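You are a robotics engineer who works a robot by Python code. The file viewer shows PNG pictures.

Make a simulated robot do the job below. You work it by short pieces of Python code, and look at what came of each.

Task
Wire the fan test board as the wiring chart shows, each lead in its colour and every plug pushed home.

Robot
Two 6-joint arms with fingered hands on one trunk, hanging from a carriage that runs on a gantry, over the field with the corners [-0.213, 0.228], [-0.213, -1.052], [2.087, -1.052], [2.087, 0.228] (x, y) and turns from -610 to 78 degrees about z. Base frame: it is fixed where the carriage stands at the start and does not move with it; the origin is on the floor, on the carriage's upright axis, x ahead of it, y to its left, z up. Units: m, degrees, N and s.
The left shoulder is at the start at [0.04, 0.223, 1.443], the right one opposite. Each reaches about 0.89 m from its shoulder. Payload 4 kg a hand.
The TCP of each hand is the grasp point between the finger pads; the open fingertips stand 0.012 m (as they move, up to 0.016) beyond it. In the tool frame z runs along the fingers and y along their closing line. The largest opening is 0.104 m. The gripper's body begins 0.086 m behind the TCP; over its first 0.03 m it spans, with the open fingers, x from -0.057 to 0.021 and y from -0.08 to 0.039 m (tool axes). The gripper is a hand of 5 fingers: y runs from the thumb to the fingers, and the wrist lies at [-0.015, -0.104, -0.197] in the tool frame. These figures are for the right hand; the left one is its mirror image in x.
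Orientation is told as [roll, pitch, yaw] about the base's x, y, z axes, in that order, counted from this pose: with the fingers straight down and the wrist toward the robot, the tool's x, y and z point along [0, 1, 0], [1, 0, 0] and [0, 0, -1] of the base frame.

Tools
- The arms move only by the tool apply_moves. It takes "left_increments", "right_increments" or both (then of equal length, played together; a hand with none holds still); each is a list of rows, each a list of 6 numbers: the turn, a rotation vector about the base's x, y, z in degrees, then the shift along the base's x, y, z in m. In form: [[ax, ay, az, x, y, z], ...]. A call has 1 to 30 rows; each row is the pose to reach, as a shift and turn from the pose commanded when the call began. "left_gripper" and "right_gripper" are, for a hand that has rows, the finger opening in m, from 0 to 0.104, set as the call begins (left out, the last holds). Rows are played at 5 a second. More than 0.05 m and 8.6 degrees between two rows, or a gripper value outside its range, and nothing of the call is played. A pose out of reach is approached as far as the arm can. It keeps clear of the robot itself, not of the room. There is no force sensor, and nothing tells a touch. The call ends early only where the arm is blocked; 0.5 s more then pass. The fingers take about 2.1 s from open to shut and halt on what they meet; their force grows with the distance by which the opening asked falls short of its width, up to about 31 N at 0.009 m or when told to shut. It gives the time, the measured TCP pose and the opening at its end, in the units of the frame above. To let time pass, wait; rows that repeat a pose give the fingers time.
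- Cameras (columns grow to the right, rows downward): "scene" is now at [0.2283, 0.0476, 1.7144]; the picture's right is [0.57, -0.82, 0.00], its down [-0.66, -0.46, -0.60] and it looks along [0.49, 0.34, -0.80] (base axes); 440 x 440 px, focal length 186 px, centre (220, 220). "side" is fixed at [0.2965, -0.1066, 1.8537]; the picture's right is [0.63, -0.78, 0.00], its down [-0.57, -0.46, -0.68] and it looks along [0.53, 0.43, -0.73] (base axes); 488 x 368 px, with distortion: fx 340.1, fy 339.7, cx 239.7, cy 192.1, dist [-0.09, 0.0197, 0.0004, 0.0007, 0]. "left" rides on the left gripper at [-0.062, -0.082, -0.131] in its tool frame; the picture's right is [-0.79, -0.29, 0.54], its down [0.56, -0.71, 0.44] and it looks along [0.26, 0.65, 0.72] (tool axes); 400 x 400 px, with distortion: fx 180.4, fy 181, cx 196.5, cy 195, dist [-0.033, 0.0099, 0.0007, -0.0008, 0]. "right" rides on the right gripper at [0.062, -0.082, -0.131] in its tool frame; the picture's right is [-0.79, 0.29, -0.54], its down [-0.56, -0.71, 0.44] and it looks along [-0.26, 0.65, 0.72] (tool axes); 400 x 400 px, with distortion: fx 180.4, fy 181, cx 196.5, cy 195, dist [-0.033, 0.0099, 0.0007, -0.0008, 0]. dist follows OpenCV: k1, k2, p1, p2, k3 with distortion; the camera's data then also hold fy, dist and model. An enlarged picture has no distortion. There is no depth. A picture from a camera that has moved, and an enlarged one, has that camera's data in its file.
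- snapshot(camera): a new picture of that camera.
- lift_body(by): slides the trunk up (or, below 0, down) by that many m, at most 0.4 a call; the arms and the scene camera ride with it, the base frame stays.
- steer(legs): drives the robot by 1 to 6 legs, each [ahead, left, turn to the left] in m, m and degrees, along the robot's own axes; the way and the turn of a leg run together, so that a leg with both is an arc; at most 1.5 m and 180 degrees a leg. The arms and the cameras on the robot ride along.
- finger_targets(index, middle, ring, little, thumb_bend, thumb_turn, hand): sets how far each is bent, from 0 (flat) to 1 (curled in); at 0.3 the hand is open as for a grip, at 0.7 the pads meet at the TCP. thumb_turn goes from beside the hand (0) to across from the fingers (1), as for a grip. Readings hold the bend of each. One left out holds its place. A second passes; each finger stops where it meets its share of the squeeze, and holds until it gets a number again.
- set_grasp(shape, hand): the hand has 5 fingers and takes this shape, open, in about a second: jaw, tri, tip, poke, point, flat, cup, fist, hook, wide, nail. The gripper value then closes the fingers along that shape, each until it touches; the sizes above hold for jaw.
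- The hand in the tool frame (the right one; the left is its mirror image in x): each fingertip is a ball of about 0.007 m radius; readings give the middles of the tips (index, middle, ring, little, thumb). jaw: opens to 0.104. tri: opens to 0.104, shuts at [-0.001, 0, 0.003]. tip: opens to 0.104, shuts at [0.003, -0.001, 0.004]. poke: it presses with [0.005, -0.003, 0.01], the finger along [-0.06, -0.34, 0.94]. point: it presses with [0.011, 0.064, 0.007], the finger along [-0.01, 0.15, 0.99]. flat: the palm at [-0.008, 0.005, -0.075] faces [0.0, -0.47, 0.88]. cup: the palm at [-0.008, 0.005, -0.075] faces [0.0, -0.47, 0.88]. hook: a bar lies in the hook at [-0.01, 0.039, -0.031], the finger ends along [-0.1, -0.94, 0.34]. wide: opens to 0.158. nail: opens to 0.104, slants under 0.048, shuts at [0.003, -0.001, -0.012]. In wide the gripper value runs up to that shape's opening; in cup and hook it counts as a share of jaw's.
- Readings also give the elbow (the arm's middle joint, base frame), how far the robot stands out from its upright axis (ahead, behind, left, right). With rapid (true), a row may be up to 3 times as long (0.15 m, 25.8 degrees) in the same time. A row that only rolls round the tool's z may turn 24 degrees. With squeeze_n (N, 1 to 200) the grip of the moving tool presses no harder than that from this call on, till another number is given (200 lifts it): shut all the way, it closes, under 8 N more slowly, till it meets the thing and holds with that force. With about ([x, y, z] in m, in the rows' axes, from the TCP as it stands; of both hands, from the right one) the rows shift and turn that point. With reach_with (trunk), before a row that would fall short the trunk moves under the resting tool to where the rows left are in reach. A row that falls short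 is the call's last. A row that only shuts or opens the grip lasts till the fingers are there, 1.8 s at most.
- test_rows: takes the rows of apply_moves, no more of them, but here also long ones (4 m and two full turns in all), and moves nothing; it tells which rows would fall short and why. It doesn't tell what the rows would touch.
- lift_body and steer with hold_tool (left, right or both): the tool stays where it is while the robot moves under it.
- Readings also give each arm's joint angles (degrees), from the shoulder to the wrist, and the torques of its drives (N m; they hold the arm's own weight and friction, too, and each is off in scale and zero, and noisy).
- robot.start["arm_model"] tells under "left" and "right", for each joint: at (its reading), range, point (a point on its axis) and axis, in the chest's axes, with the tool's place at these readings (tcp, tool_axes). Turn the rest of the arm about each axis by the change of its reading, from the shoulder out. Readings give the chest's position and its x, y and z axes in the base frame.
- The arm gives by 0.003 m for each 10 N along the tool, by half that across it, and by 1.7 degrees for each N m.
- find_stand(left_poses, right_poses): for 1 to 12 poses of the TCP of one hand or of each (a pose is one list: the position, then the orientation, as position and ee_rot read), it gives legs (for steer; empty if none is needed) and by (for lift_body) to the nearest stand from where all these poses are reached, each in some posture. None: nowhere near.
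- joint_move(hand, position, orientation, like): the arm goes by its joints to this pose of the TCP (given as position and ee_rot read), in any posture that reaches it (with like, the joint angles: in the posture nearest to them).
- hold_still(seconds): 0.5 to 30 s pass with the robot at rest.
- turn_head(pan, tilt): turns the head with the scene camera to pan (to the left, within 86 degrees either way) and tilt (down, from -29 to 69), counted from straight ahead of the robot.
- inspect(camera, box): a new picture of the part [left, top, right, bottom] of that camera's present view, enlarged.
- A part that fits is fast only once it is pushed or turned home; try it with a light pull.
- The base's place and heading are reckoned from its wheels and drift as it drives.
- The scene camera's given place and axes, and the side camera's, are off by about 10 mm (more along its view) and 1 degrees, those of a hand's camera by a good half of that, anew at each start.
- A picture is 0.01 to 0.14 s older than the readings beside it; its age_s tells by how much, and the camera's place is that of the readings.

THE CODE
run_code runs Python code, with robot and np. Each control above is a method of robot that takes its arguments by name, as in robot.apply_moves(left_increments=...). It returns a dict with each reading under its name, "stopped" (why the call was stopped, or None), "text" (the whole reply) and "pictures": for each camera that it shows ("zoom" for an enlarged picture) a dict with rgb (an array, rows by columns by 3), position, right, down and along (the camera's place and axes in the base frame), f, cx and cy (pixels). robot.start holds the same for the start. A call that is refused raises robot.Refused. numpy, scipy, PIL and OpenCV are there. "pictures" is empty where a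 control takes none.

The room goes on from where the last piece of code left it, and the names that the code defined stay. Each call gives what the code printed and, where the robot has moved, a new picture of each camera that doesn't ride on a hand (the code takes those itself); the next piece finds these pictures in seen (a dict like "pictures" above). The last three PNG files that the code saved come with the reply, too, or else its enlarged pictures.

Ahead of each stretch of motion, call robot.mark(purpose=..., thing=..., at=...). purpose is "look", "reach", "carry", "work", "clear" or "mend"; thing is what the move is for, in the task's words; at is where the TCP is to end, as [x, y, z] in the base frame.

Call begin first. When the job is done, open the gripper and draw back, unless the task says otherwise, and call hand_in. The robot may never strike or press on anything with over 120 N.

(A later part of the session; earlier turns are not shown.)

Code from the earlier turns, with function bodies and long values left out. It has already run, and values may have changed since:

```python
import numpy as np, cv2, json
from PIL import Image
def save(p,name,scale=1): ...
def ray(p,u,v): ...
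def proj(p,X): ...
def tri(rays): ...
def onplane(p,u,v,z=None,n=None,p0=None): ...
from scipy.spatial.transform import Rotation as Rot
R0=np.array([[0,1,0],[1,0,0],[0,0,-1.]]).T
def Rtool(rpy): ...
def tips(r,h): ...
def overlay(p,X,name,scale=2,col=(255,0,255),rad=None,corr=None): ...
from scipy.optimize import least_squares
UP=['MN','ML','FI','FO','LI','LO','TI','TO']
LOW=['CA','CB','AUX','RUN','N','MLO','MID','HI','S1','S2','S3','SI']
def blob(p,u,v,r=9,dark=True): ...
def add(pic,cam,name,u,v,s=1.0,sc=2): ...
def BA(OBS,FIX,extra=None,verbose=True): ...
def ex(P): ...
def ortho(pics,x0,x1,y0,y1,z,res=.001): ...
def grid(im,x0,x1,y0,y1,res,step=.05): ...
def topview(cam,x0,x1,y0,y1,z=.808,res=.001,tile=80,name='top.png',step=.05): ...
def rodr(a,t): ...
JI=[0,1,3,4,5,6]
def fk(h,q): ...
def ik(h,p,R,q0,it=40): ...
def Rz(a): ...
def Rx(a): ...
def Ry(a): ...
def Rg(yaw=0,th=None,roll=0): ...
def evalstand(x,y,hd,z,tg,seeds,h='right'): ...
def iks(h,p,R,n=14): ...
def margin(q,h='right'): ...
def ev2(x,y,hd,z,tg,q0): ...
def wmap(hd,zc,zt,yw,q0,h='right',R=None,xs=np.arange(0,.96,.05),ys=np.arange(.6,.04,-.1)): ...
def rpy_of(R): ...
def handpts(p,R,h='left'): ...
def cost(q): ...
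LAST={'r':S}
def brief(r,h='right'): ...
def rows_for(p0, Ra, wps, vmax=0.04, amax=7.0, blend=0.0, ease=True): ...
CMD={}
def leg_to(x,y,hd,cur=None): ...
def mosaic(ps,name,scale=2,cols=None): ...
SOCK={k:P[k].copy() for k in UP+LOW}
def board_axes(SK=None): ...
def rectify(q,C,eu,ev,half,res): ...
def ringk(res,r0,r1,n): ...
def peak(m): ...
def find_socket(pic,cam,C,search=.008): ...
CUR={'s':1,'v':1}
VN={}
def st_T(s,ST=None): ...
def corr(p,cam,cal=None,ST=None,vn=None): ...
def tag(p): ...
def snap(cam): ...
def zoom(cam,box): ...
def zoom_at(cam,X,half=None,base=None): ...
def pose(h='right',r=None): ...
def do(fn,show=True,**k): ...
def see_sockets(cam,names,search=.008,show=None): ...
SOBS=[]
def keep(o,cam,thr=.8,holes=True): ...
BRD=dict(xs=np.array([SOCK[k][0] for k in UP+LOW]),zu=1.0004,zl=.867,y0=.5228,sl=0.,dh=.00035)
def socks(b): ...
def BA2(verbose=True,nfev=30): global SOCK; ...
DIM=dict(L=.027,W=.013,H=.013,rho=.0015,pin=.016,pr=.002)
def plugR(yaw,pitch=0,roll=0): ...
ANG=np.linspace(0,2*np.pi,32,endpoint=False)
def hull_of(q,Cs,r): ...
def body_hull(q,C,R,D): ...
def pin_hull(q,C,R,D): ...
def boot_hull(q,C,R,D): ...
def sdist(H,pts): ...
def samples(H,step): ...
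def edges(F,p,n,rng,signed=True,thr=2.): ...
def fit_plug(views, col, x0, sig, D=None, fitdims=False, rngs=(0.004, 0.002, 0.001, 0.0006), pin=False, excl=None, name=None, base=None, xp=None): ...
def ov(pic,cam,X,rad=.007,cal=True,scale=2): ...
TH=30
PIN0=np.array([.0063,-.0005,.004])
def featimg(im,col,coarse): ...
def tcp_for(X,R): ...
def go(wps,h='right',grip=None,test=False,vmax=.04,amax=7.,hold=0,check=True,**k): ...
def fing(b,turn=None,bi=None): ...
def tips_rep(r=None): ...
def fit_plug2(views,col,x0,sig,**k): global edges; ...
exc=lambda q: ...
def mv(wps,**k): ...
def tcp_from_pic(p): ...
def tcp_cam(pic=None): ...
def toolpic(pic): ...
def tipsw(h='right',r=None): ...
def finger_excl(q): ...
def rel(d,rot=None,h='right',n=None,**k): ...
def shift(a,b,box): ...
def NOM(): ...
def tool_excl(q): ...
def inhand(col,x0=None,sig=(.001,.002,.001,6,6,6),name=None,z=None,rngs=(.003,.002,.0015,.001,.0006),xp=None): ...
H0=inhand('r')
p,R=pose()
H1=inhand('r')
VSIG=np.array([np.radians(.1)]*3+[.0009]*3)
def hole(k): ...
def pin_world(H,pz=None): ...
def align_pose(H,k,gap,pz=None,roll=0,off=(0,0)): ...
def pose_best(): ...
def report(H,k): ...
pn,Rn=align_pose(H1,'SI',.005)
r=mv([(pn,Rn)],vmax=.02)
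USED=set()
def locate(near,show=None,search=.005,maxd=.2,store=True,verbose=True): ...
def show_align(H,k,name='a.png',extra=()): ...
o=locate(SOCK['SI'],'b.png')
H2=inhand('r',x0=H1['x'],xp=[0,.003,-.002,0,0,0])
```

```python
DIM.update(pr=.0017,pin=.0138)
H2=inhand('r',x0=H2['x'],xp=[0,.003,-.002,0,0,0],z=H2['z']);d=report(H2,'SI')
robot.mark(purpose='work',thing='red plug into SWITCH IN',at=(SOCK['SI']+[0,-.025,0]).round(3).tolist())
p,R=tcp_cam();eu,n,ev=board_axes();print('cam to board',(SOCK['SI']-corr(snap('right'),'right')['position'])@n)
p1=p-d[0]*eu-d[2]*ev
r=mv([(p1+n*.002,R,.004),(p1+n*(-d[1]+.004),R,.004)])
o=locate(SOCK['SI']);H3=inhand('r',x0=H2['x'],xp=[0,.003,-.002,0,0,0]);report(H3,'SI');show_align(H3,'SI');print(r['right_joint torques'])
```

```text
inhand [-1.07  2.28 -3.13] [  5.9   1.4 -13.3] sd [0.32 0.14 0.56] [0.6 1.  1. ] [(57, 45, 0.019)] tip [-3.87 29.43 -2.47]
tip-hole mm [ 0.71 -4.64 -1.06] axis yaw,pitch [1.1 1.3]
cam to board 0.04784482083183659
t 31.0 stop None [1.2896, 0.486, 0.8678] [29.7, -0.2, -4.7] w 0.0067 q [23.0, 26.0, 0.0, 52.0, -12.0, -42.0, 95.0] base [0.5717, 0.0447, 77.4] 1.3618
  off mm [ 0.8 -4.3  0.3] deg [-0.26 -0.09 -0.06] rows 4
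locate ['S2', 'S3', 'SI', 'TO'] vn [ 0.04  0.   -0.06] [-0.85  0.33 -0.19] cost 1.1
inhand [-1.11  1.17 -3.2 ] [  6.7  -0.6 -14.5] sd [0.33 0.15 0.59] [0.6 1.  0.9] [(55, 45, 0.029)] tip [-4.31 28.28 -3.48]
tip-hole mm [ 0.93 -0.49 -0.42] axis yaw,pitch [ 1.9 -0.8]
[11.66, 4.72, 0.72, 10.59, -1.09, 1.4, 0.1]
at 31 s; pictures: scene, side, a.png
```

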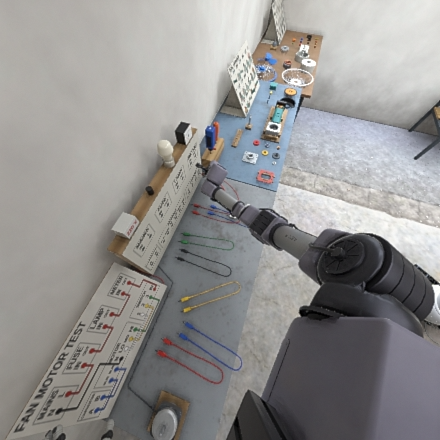

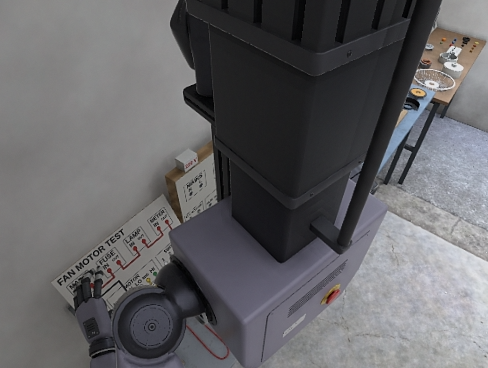

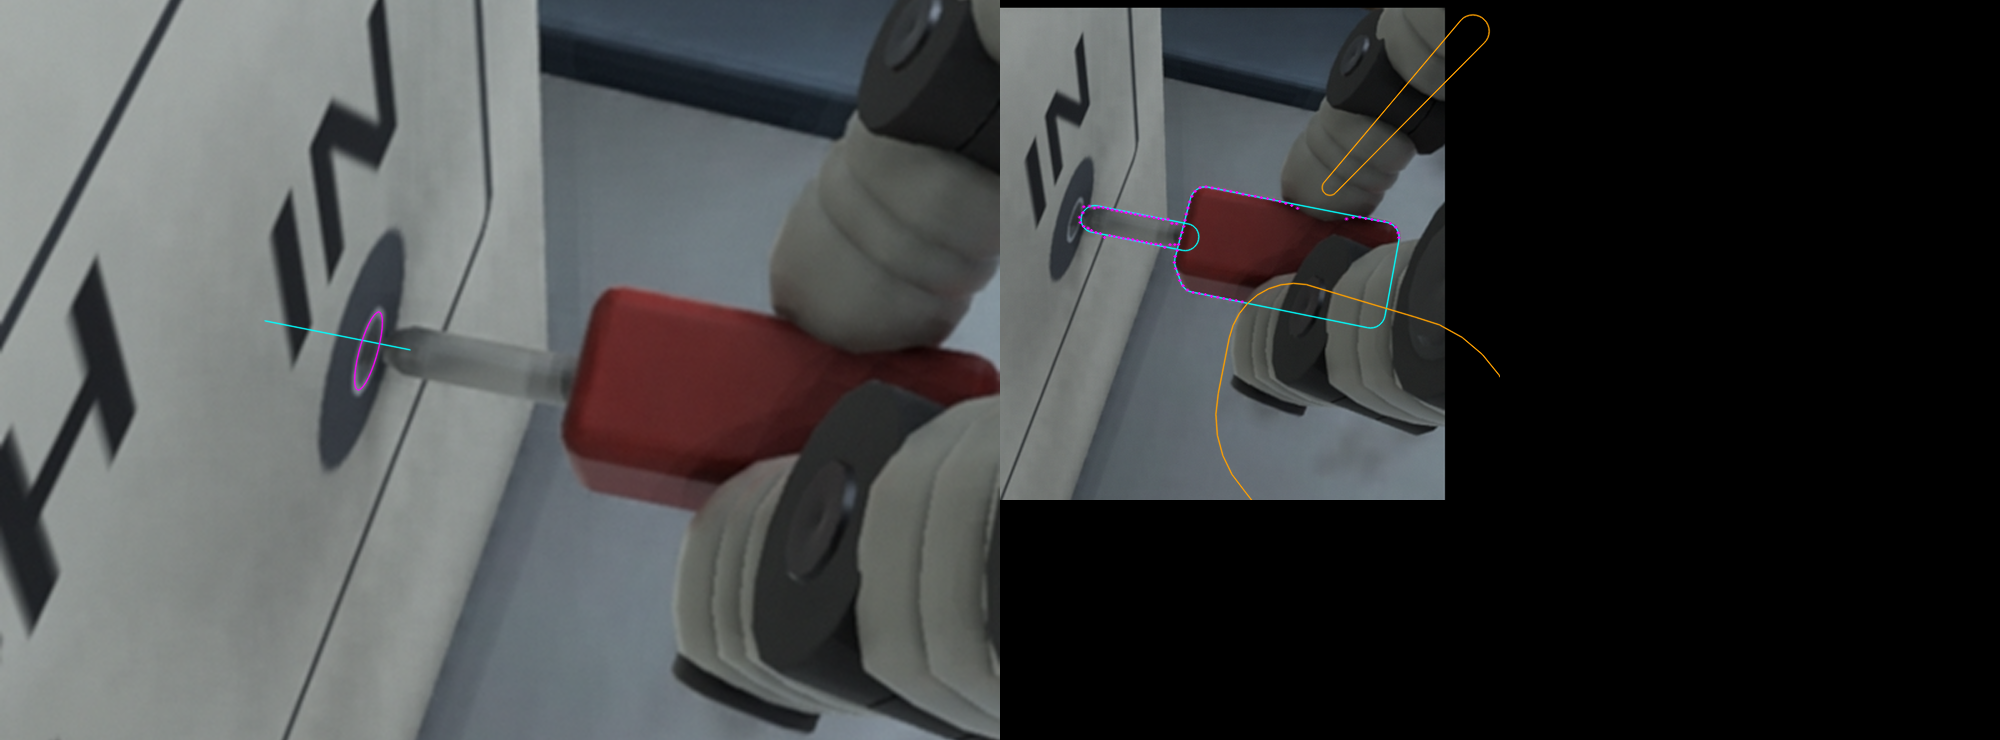

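```python
WS=(.005,.005,.005,8,8,12)
for sc in(1,1.01,1.02):
    DIM.update(L=.027*sc,W=.0116*sc,H=.0116*sc,rho=.0019,pin=.0138*sc)
    print(sc);Hx=inhand('r',x0=H3['x'],xp=[0,.003,-.003,0,0,0],z=H3['z'],sig=WS);report(Hx,'SI')
z=zoom_at('right',hole('SI'));q=corr(z,'right');c=proj(q,hole('SI'))[0];im=np.asarray(z['rgb']).astype('uint8')
x0,y0=int(c[0])-45,int(c[1])-50;cr=im[y0:y0+100,x0:x0+130];cr=np.clip((cr.astype(float)-20)*2,0,255).astype('uint8');save({'rgb':cr},'a.png',8);print(x0,y0,c)
save(zoom_at('scene',hole('SI')),'b.png',2)
```

```text
1
inhand [-0.96  1.23 -3.45] [  7.   -0.3 -14.8] sd [0.43 0.19 0.77] [0.6 1.1 1. ] [(55, 45, 0.023)] tip [-4.28 28.33 -3.57]
tip-hole mm [ 0.96 -0.45 -0.51] axis yaw,pitch [ 2.2 -0.5]
1.01
inhand [-0.13  1.44 -5.  ] [  7.   -0.2 -14.7] sd [0.42 0.18 0.76] [0.6 1.  1. ] [(57, 46, 0.028)] tip [-3.47 28.81 -5.11]
tip-hole mm [ 1.82 -0.04 -2.05] axis yaw,pitch [ 2.1 -0.4]
1.02
inhand [ 0.74  1.65 -6.58] [  6.7  -0.7 -14.8] sd [0.43 0.19 0.78] [0.6 1.  1. ] [(58, 47, 0.029)] tip [-2.52 29.31 -6.92]
tip-hole mm [ 2.81  0.36 -3.86] axis yaw,pitch [ 1.9 -0.9]
156 147 [201.11688779 197.90340175]
at 31 s; pictures: a.png, b.png
```

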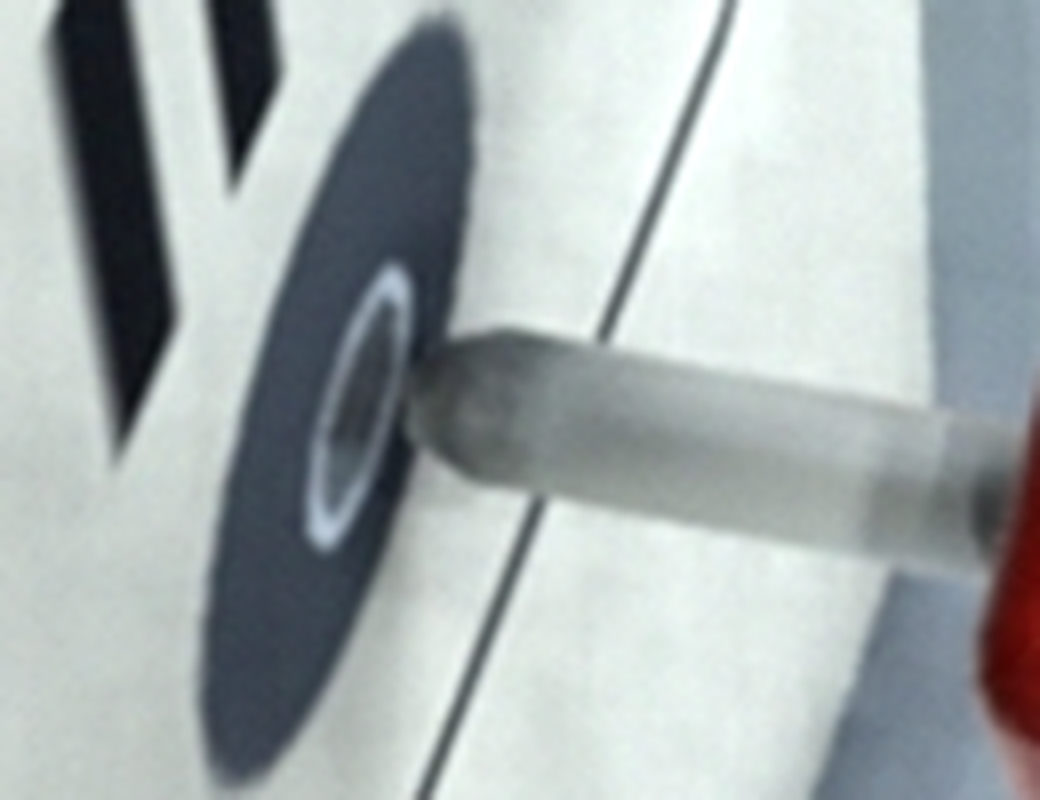

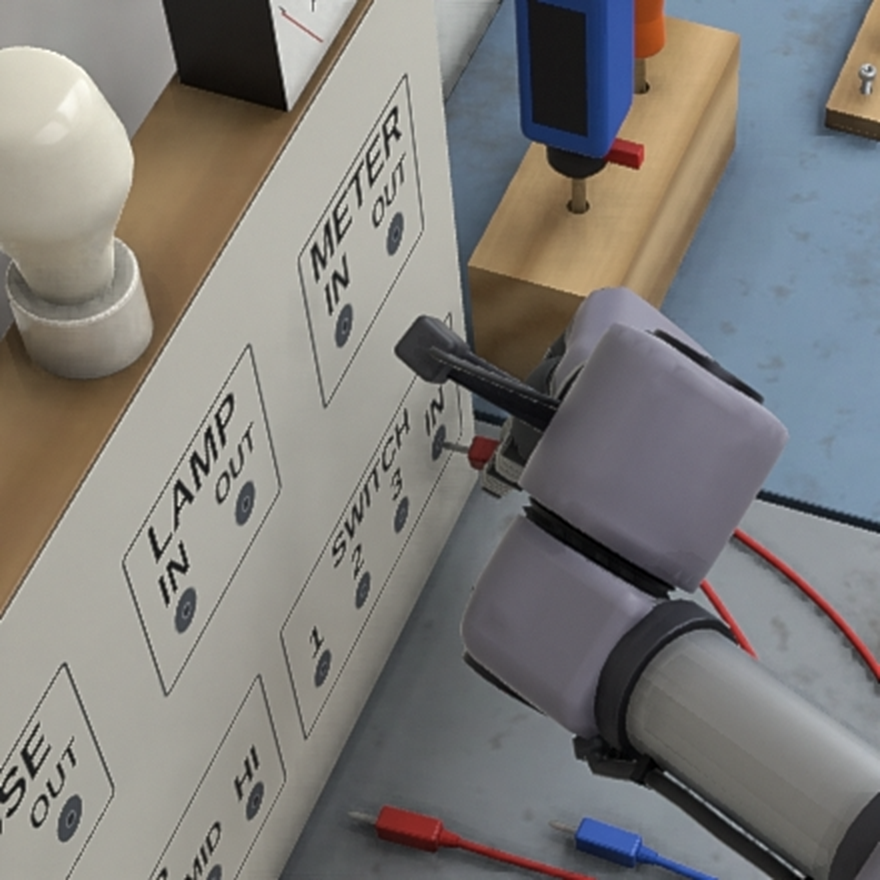

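```python
sc=1.013;DIM.update(L=.027*sc,W=.0116*sc,H=.0116*sc,rho=.0019,pin=.0138*sc)
robot.mark(purpose='mend',thing='red plug into SWITCH IN',at=(SOCK['SI']+[0,-.04,0]).round(3).tolist())
p,R=pose();CMD['right']=(p,R)
r=go([(p-n*.006,R,.006),(p-n*.006-.002*eu+.002*ev,R,.004)])
o=locate(SOCK['SI']);H4=inhand('r',x0=Hx['x'],xp=[0,.003,-.004,0,0,0],sig=WS);d=report(H4,'SI');show_align(H4,'SI')
```

```text
t 32.3 stop None [1.2869, 0.4828, 0.8686] [29.9, -0.1, -4.8] w 0.0067 q [22.0, 26.0, 0.0, 54.0, -11.0, -43.0, 96.0] base [0.5717, 0.0447, 77.4] 1.3618
  off mm [-0.7  2.8 -1.2] deg [ 0.21  0.08 -0.1 ] rows 4
locate ['S2', 'S3', 'SI', 'TO'] vn [ 0.09  0.1  -0.1 ] [-1.27 -0.35  0.29] cost 2.1
inhand [-0.42  2.04 -4.87] [  7.    0.9 -13.9] sd [0.4  0.17 0.72] [0.7 1.2 1.1] [(54, 46, 0.025)] tip [-3.77 29.48 -4.44]
tip-hole mm [-1.07 -1.41  0.67] axis yaw,pitch [2.2 0.8]
at 32 s; pictures: scene, side, a.png
```

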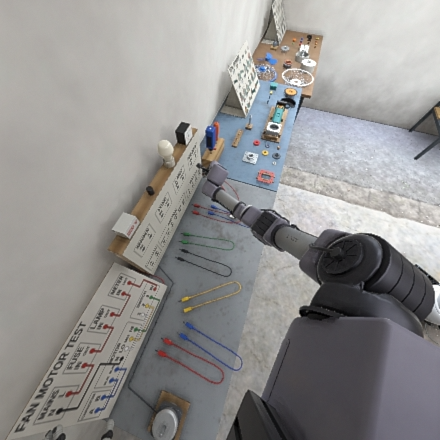

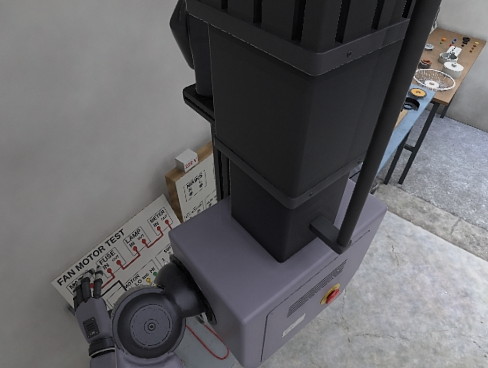

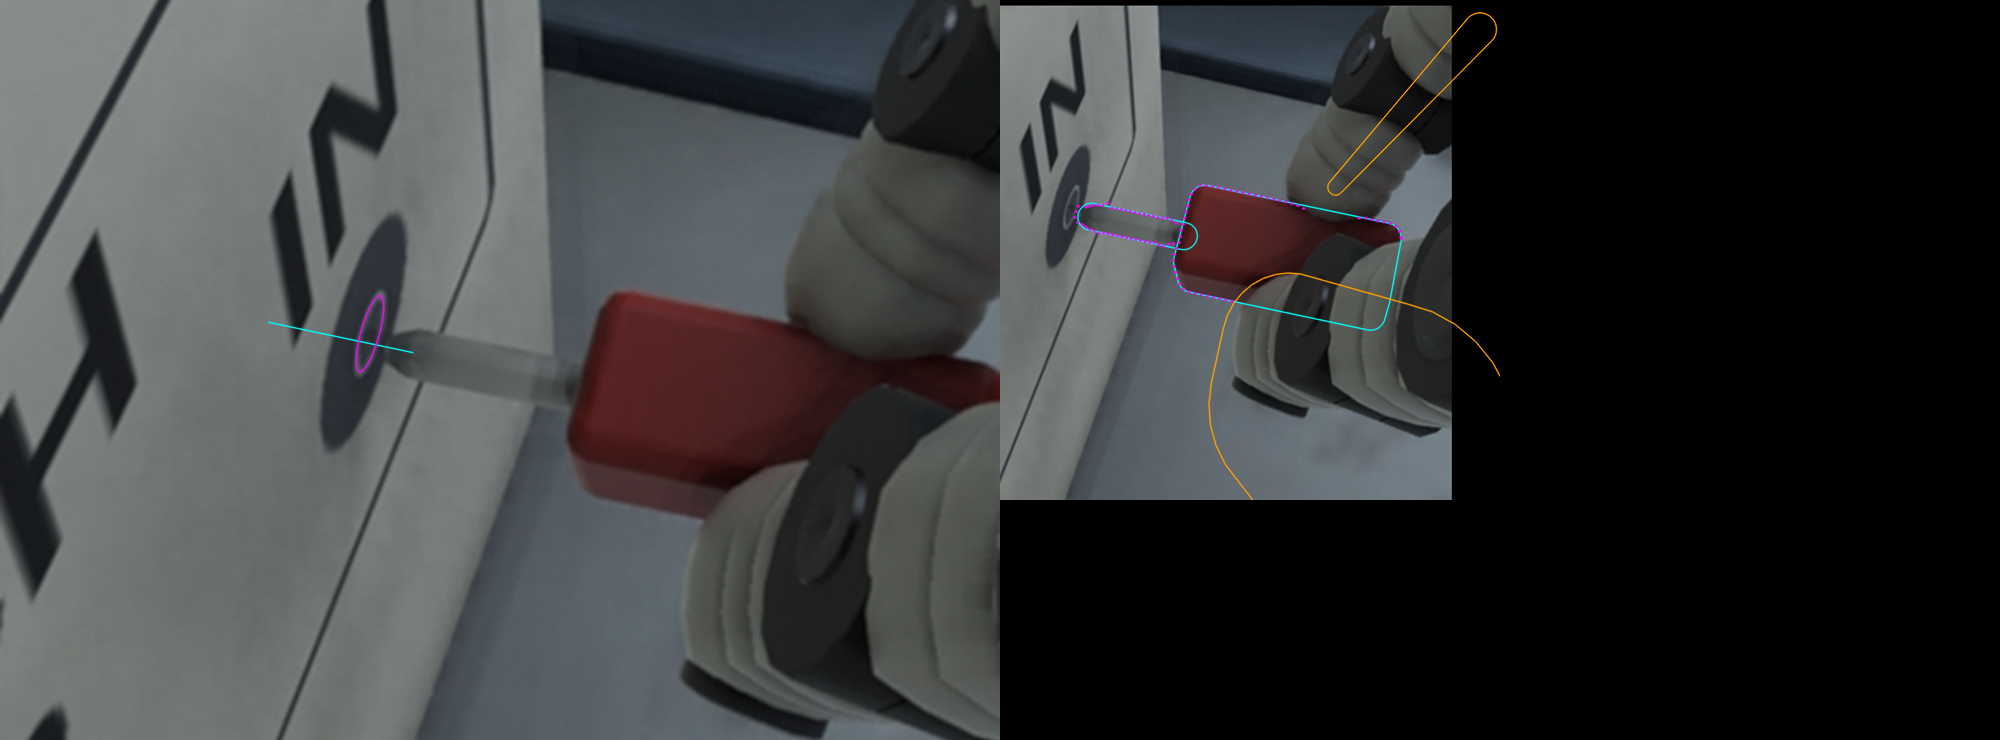

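```python
robot.mark(purpose='work',thing='red plug into SWITCH IN',at=(SOCK['SI']+[0,-.025,0]).round(3).tolist())
pa,Ra=align_pose(H4,'SI',.0012);pb,_=align_pose(H4,'SI',-.003)
r=mv([(pa,Ra,.001),(pb,Ra,.003)])
o=locate(SOCK['SI']);H5=inhand('r',x0=H4['x'],xp=[0,.003,-.004,0,0,0],sig=WS);d=report(H5,'SI');show_align(H5,'SI');print(r['right_joint torques'])
```

```text
t 33.2 stop None [1.287, 0.4855, 0.8684] [29.1, -0.4, -7.0] w 0.0067 q [23.0, 25.0, 0.0, 52.0, -14.0, -45.0, 98.0] base [0.5717, 0.0447, 77.4] 1.3618
  off mm [-0.3 -3.8 -1.6] deg [-0.04 -0.2  -0.15] rows 4
locate ['S2', 'S3', 'SI', 'TO'] vn [ 0.01 -0.09 -0.04] [ 0.11 -0.22 -0.89] cost 1.9
inhand [-0.35  1.73 -4.91] [  7.    1.3 -13.9] sd [0.39 0.17 0.7 ] [0.6 1.  1. ] [(55, 46, 0.024)] tip [-3.74 29.17 -4.28]
tip-hole mm [ 0.74  0.05 -0.51] axis yaw,pitch [0.1 0.5]
[10.8, 5.46, 0.85, 10.68, -1.16, 0.85, 0.05]
at 33 s; pictures: scene, side, a.png
```

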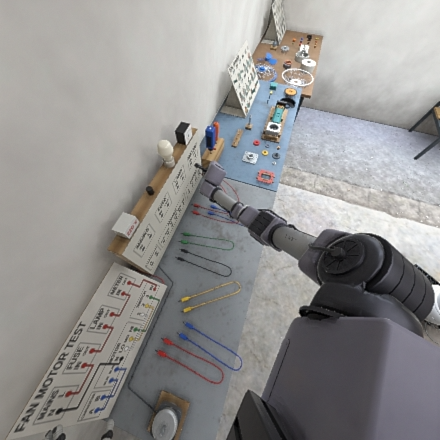

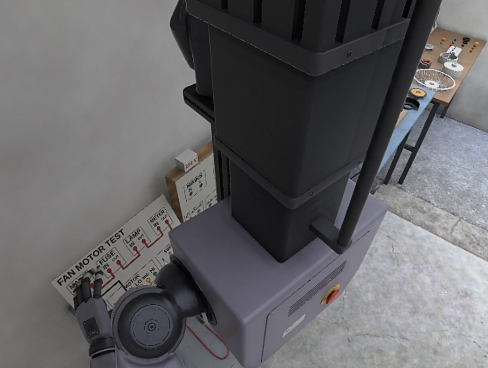

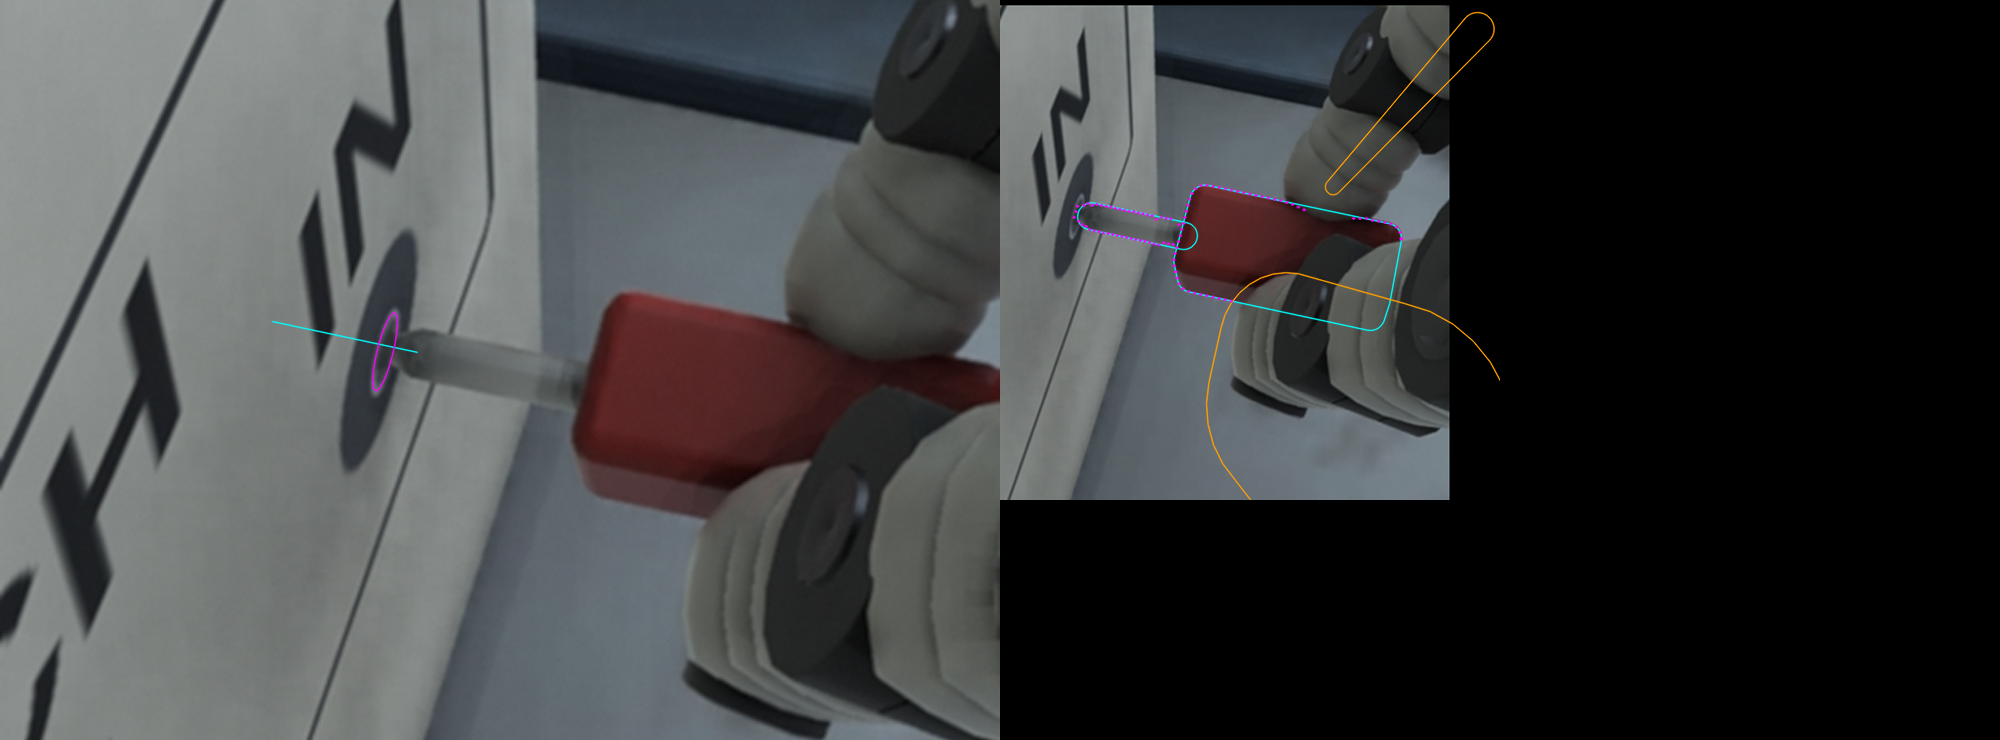

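```python
def crop_hole(k,name='a.png',z=None,w=(40,70),h=45,s=9):
    z=z or zoom_at('right',hole(k));q=corr(z,'right');c=proj(q,hole(k))[0];im=np.asarray(z['rgb']).astype(float)
    x0,y0=max(0,int(c[0])-w[0]),max(0,int(c[1])-h);cr=im[y0:y0+2*h,x0:x0+w[0]+w[1]];lo,hi=np.percentile(cr,[1,97]);cr=np.clip((cr-lo)/(hi-lo),0,1)**.7*255
    cr=cv2.resize(cr.astype('uint8'),None,fx=s,fy=s,interpolation=cv2.INTER_CUBIC);eu,n,ev=board_axes()
    for dx in(-2,0,2,4):
        for dz in(-4,-2,0,2):
            u=(proj(q,hole(k)+eu*dx/1000+ev*dz/1000)[0]-[x0,y0])*s;cv2.circle(cr,(int(u[0]),int(u[1])),2 if dx or dz else 4,(255,0,255),-1)
    if name: Image.fromarray(cr).save(name)
    return cr
_=crop_hole('SI');_=crop_hole('SI','b.png',H4['z']);_=crop_hole('SI','c.png',H2['z'],w=(20,90))
```

```text
at 33 s; pictures: a.png, b.png, c.png
```

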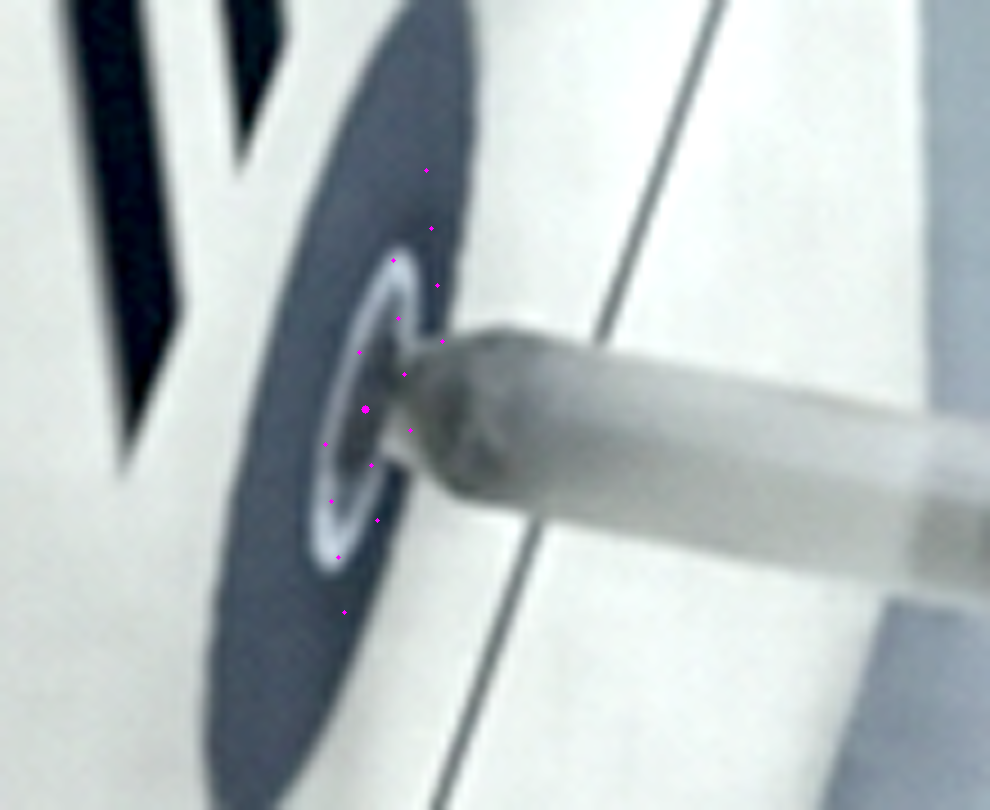

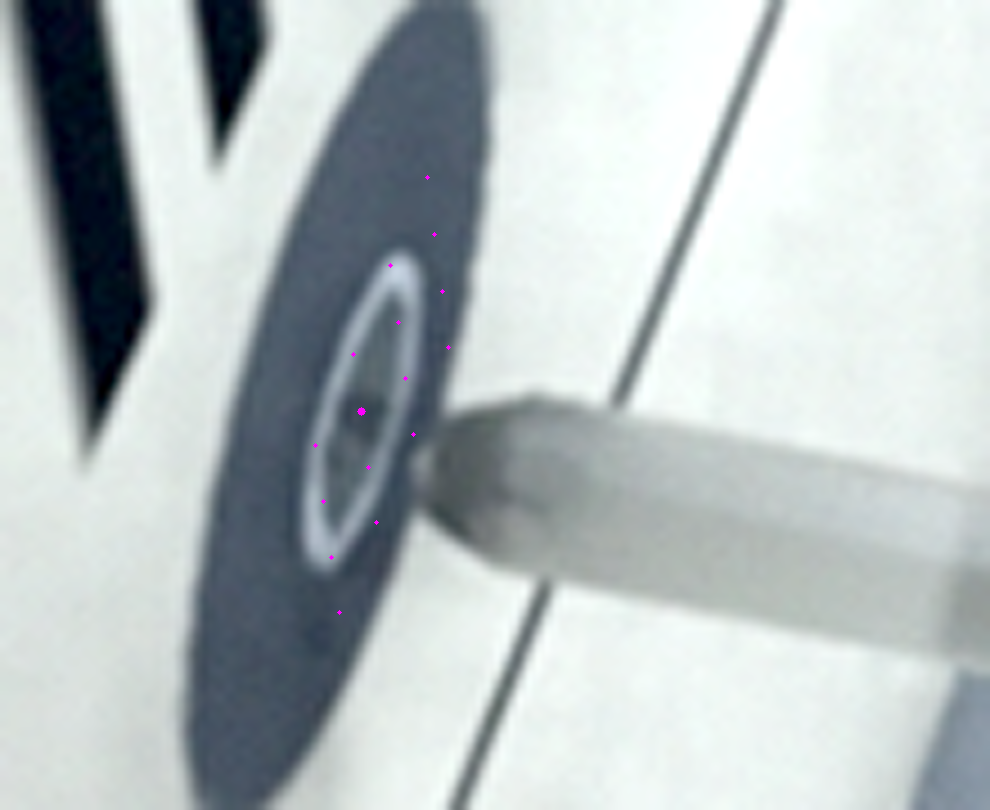

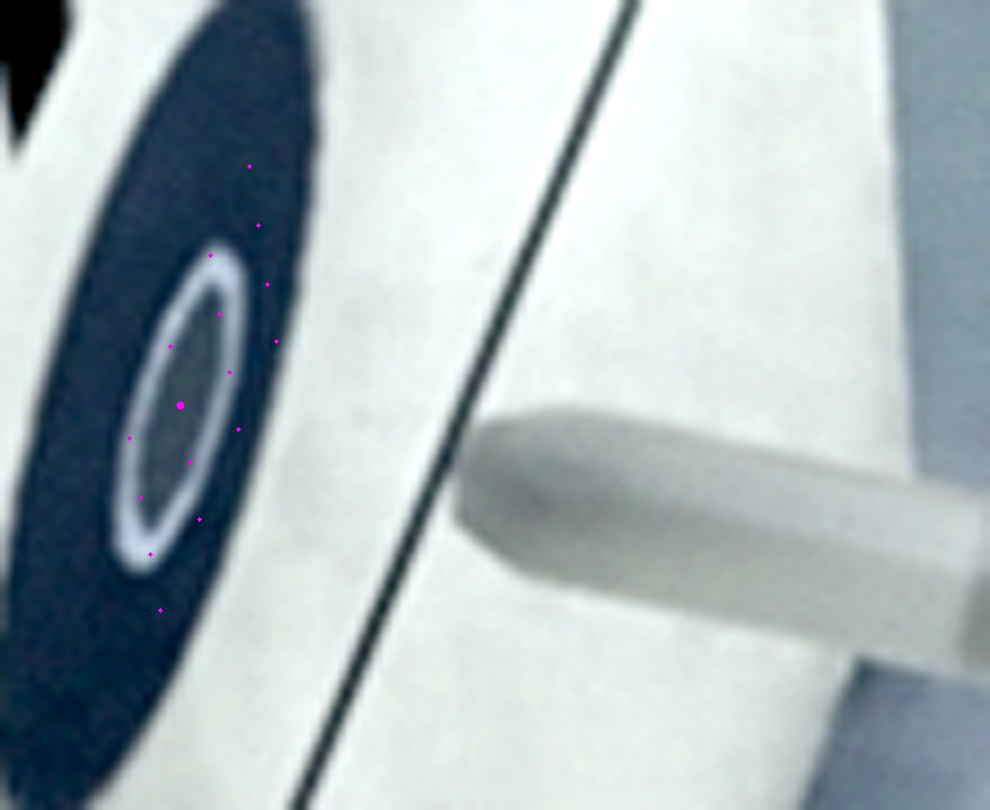

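```python
robot.mark(purpose='mend',thing='red plug into SWITCH IN',at=(SOCK['SI']+[0,-.035,0]).round(3).tolist())
p,R=pose();CMD['right']=(p,R);sh=-.0013*eu+.0021*ev
r=go([(p-n*.0035,R,.004),(p-n*.0035+sh,R,.002),(p+sh,R,.002)])
o=locate(SOCK['SI']);H6=inhand('r',x0=H5['x'],xp=[0,.003,-.004,0,0,0],sig=WS);d=report(H6,'SI');_=crop_hole('SI');print(r['right_joint torques'])
```

```text
t 34.6 stop None [1.287, 0.4878, 0.8722] [29.2, -0.3, -6.9] w 0.0067 q [23.0, 25.0, 0.0, 52.0, -14.0, -45.0, 98.0] base [0.5717, 0.0447, 77.4] 1.3615
  off mm [1.3 2.3 1.7] deg [0.11 0.09 0.1 ] rows 6
locate ['S2', 'S3', 'TO'] vn [ 0.03  0.01 -0.13] [-0.25 -0.63 -1.  ] cost 2.4
inhand [-0.45  1.79 -5.08] [  7.1  -1.  -13.2] sd [0.41 0.18 0.74] [0.8 1.4 1.1] [(53, 41, 0.036)] tip [-3.85 29.23 -5.58]
tip-hole mm [-0.56  2.34  1.01] axis yaw,pitch [ 0.  -1.8]
[10.53, 6.18, 0.78, 9.62, -1.27, 0.56, -0.06]
at 35 s; pictures: scene, side, a.png
```

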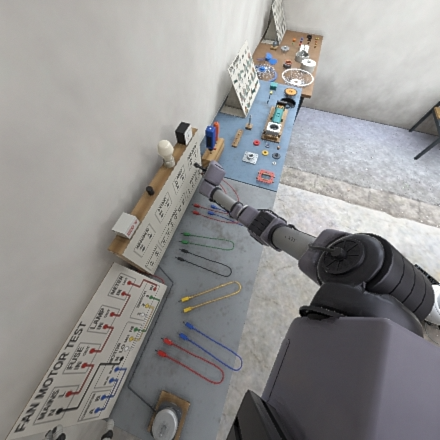

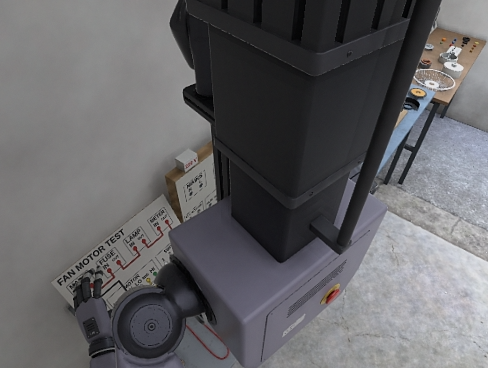

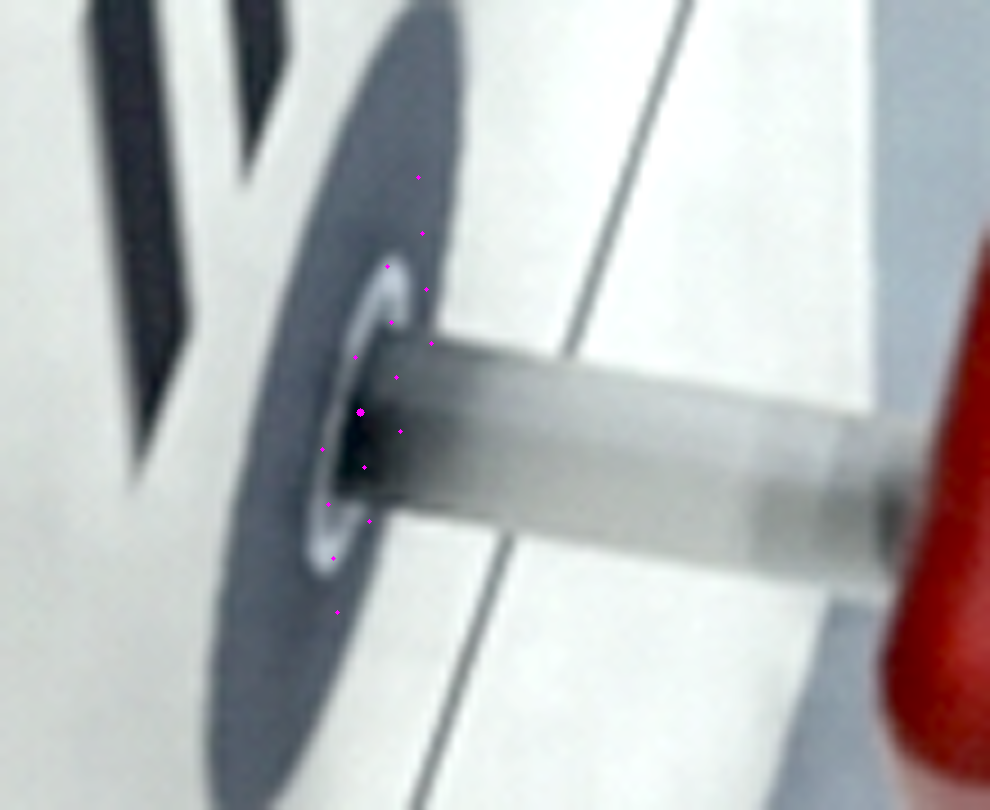

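```python
robot.mark(purpose='work',thing='red plug home in SWITCH IN',at=(SOCK['SI']+[0,-.025,0]).round(3).tolist())
r=rel(n*.013,vmax=.004)
o=locate(SOCK['SI'])
def inhand_in(col,x0,**k):
    z=zoom('right',[142,201,209,268]);F=fit_plug2([(toolpic(z),'right')],col,x0,WS,pin=False,excl=tool_excl,base=(PIN0,NOM()),rngs=(.003,.002,.0015,.001,.0006),xp=x0);F['z']=z
    print('inhand',(F['x'][:3]*1000).round(2),F['x'][3:].round(1),F['rr']);return F
H7=inhand_in('r',H6['x']);d=report(H7,'SI');show_align(H7,'SI');print(r['right_joint torques'],r['right_fingertips'])
```

```text
t 35.9 stop None [1.2866, 0.4953, 0.8708] [28.9, -0.5, -7.1] w 0.0065 q [26.0, 24.0, 0.0, 49.0, -16.0, -44.0, 98.0] base [0.5717, 0.0446, 77.4] 1.3612
  off mm [-0.4 -5.5 -1.4] deg [-0.32 -0.16 -0.2 ] rows 5
locate ['S2', 'S3', 'TO'] vn [-0.05  0.03 -0.02] [ 0.63  0.58 -1.02] cost 2.7
inhand [-0.2   0.36 -5.15] [  8.5   1.2 -15. ] [(55, 0, 0.026)]
tip-hole mm [-0.96  8.96  1.63] axis yaw,pitch [1.4 0.2]
[12.94, 3.31, 0.74, 11.72, -1.01, 1.98, 0.17] [[0.0058, 0.0075, 0.0024], [-0.0101, -0.003, -0.0471], [-0.0259, -0.0071, -0.0547], [-0.0419, -0.0093, -0.0615], [0.0002, -0.014, 0.0052]]
at 36 s; pictures: scene, side, a.png
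```

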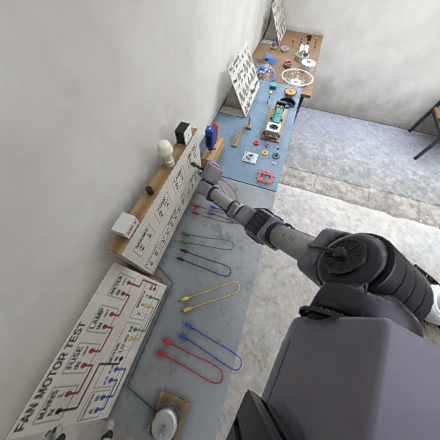

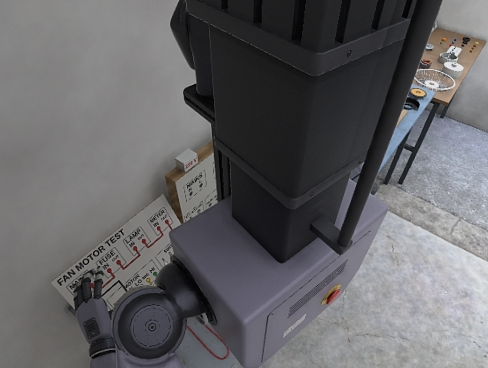

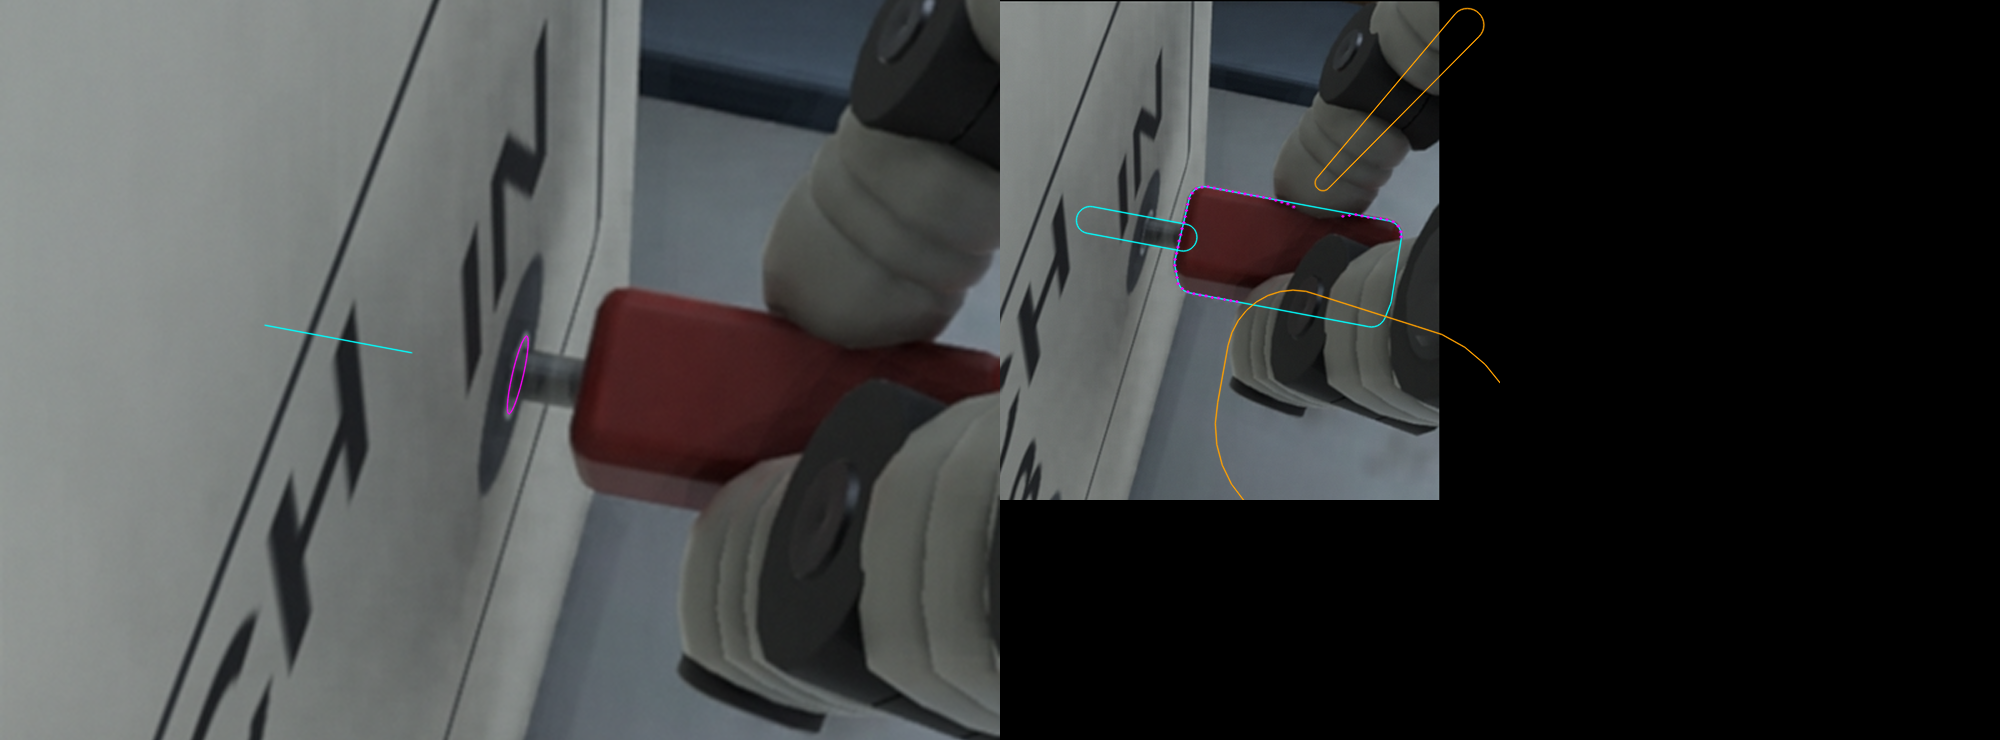

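```python
sc=1.023;DIM.update(L=.027*sc,W=.0116*sc,H=.0116*sc,rho=.0019,pin=.0135)
H7=fit_plug2([(toolpic(H7['z']),'right')],'r',H7['x'],WS,excl=tool_excl,base=(PIN0,NOM()),rngs=(.002,.001,.0006));report(H7,'SI')
r=rel(n*.003,vmax=.003)
o=locate(SOCK['SI']);H8=inhand_in('r',H7['x']);d=report(H8,'SI');show_align(H8,'SI');print(r['right_joint torques'],r['right_fingertips'],r['right_bend'])
```

```text
tip-hole mm [-0.06  8.66  0.  ] axis yaw,pitch [ 1.3 -0.1]
t 36.8 stop None [1.2871, 0.4975, 0.8701] [28.9, -0.5, -7.1] w 0.0064 q [26.0, 24.0, 0.0, 48.0, -16.0, -44.0, 98.0] base [0.5717, 0.0447, 77.4] 1.3612
  off mm [ 0.5 -0.8 -0.7] deg [0. 0. 0.] rows 3
locate [] vn [0. 0. 0.] [0. 0. 0.] cost 0.0
inhand [ 0.58 -0.98 -6.56] [  9.    2.4 -15.4] [(55, 0, 0.029)]
tip-hole mm [0.69 7.96 0.43] axis yaw,pitch [2.  1.3]
[13.58, 2.95, 0.8, 11.86, -0.97, 2.11, 0.21] [[0.0058, 0.0075, 0.0024], [-0.0101, -0.003, -0.0471], [-0.0259, -0.0071, -0.0547], [-0.0419, -0.0093, -0.0615], [0.0002, -0.014, 0.0052]] [0.7, 0.93, 0.95, 0.96, 0.7, 1.0]
at 37 s; pictures: scene, side, a.png
```

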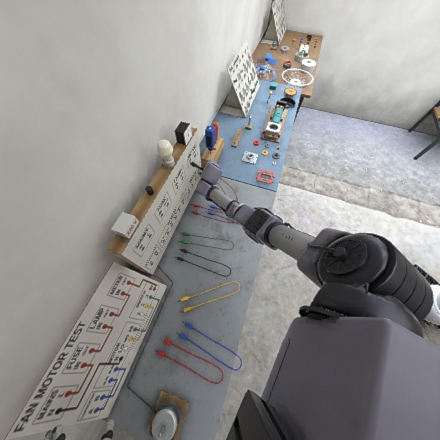

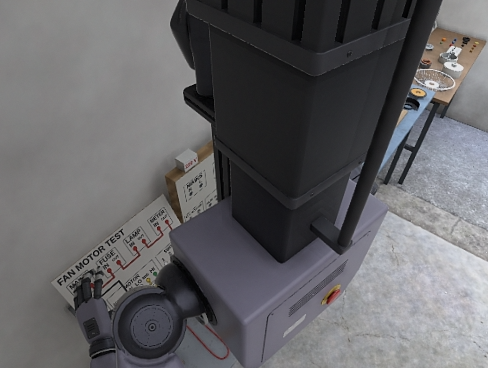

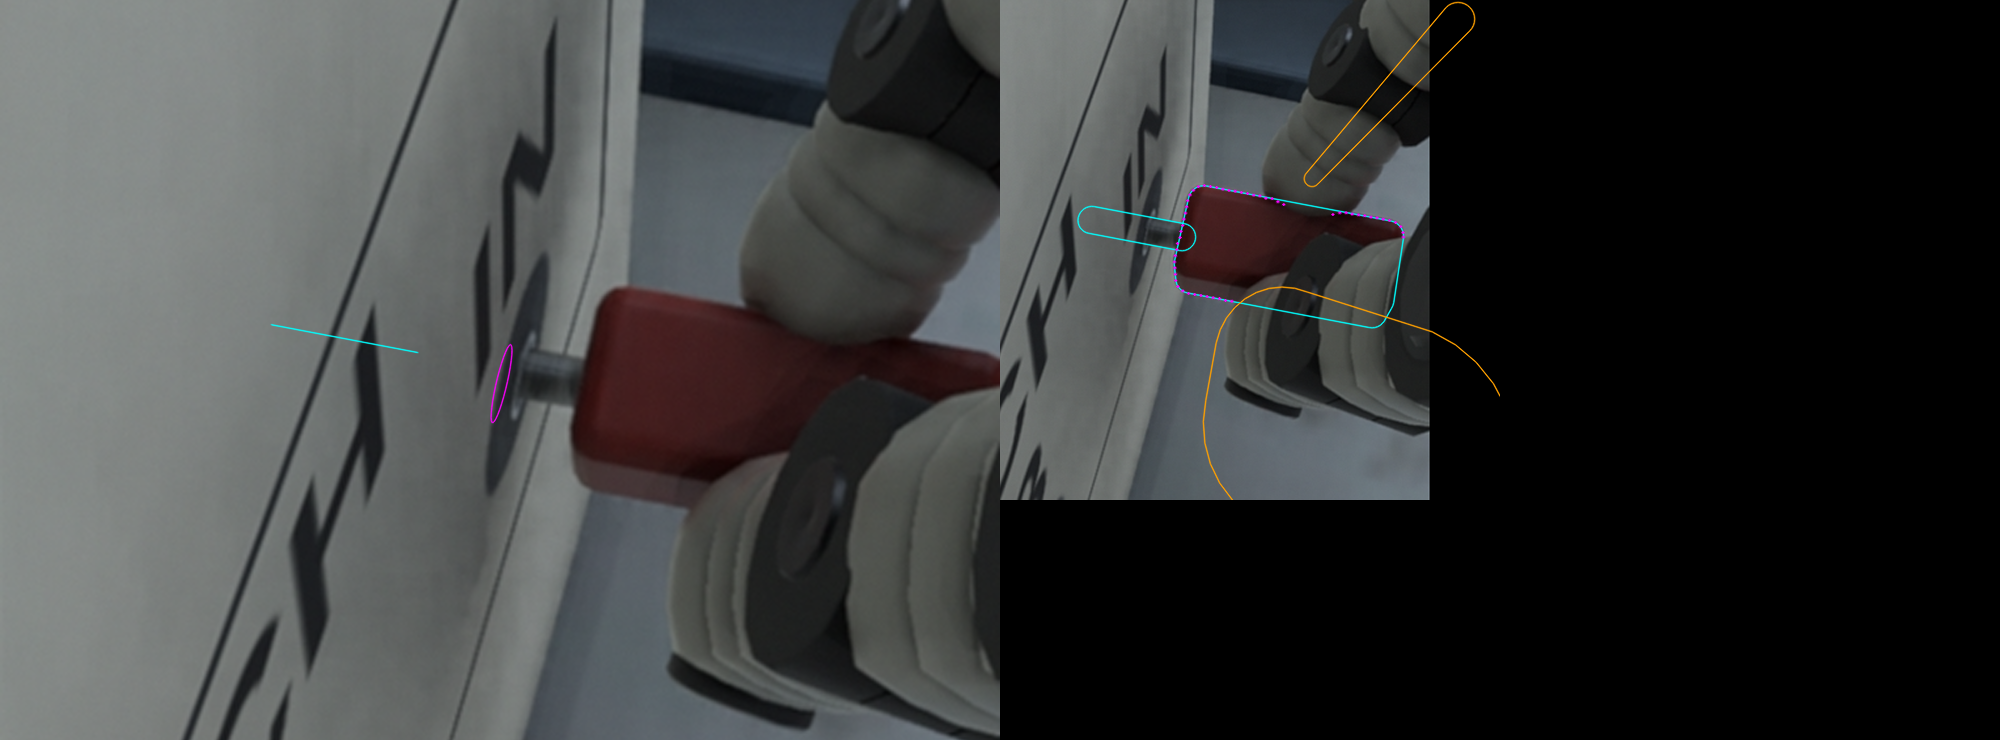

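```python
def force(tau,tau0,r=None):
    r=r or LAST['r'];q=np.array(r['right_joint angles'])[JI];p,R,ps,ax=fk('right',q);J=np.cross(ax,p-ps)
    d=(np.array(tau)-np.array(tau0))[JI];F=np.linalg.lstsq(J,d,rcond=None)[0];return (Rz(r['robot x, y, heading'][2])@F).round(1),(J@F-d).round(2)
print(force(r['right_joint torques'],[10.53,6.18,0.78,9.62,-1.27,0.56,-0.06]))
print(force([11.66,4.72,0.72,10.59,-1.09,1.4,0.1],[10.53,6.18,0.78,9.62,-1.27,0.56,-0.06]))
o=locate(SOCK['SI'],search=.016,show='b.png');report(H8,'SI');_=crop_hole('SI',w=(30,80))
```

```text
(array([-1.6,  7.1, -0.1]), array([ 0.11, -0.02, -0.08,  0.02, -0.16, -0.12]))
(array([-0.5,  3.3, -0.4]), array([ 0.15, -0.04, -0.12, -0.01, -0.24, -0.1 ]))
locate [] vn [0. 0. 0.] [0. 0. 0.] cost 0.0
tip-hole mm [0.69 7.96 0.43] axis yaw,pitch [2.  1.3]
at 37 s; pictures: b.png, a.png
```

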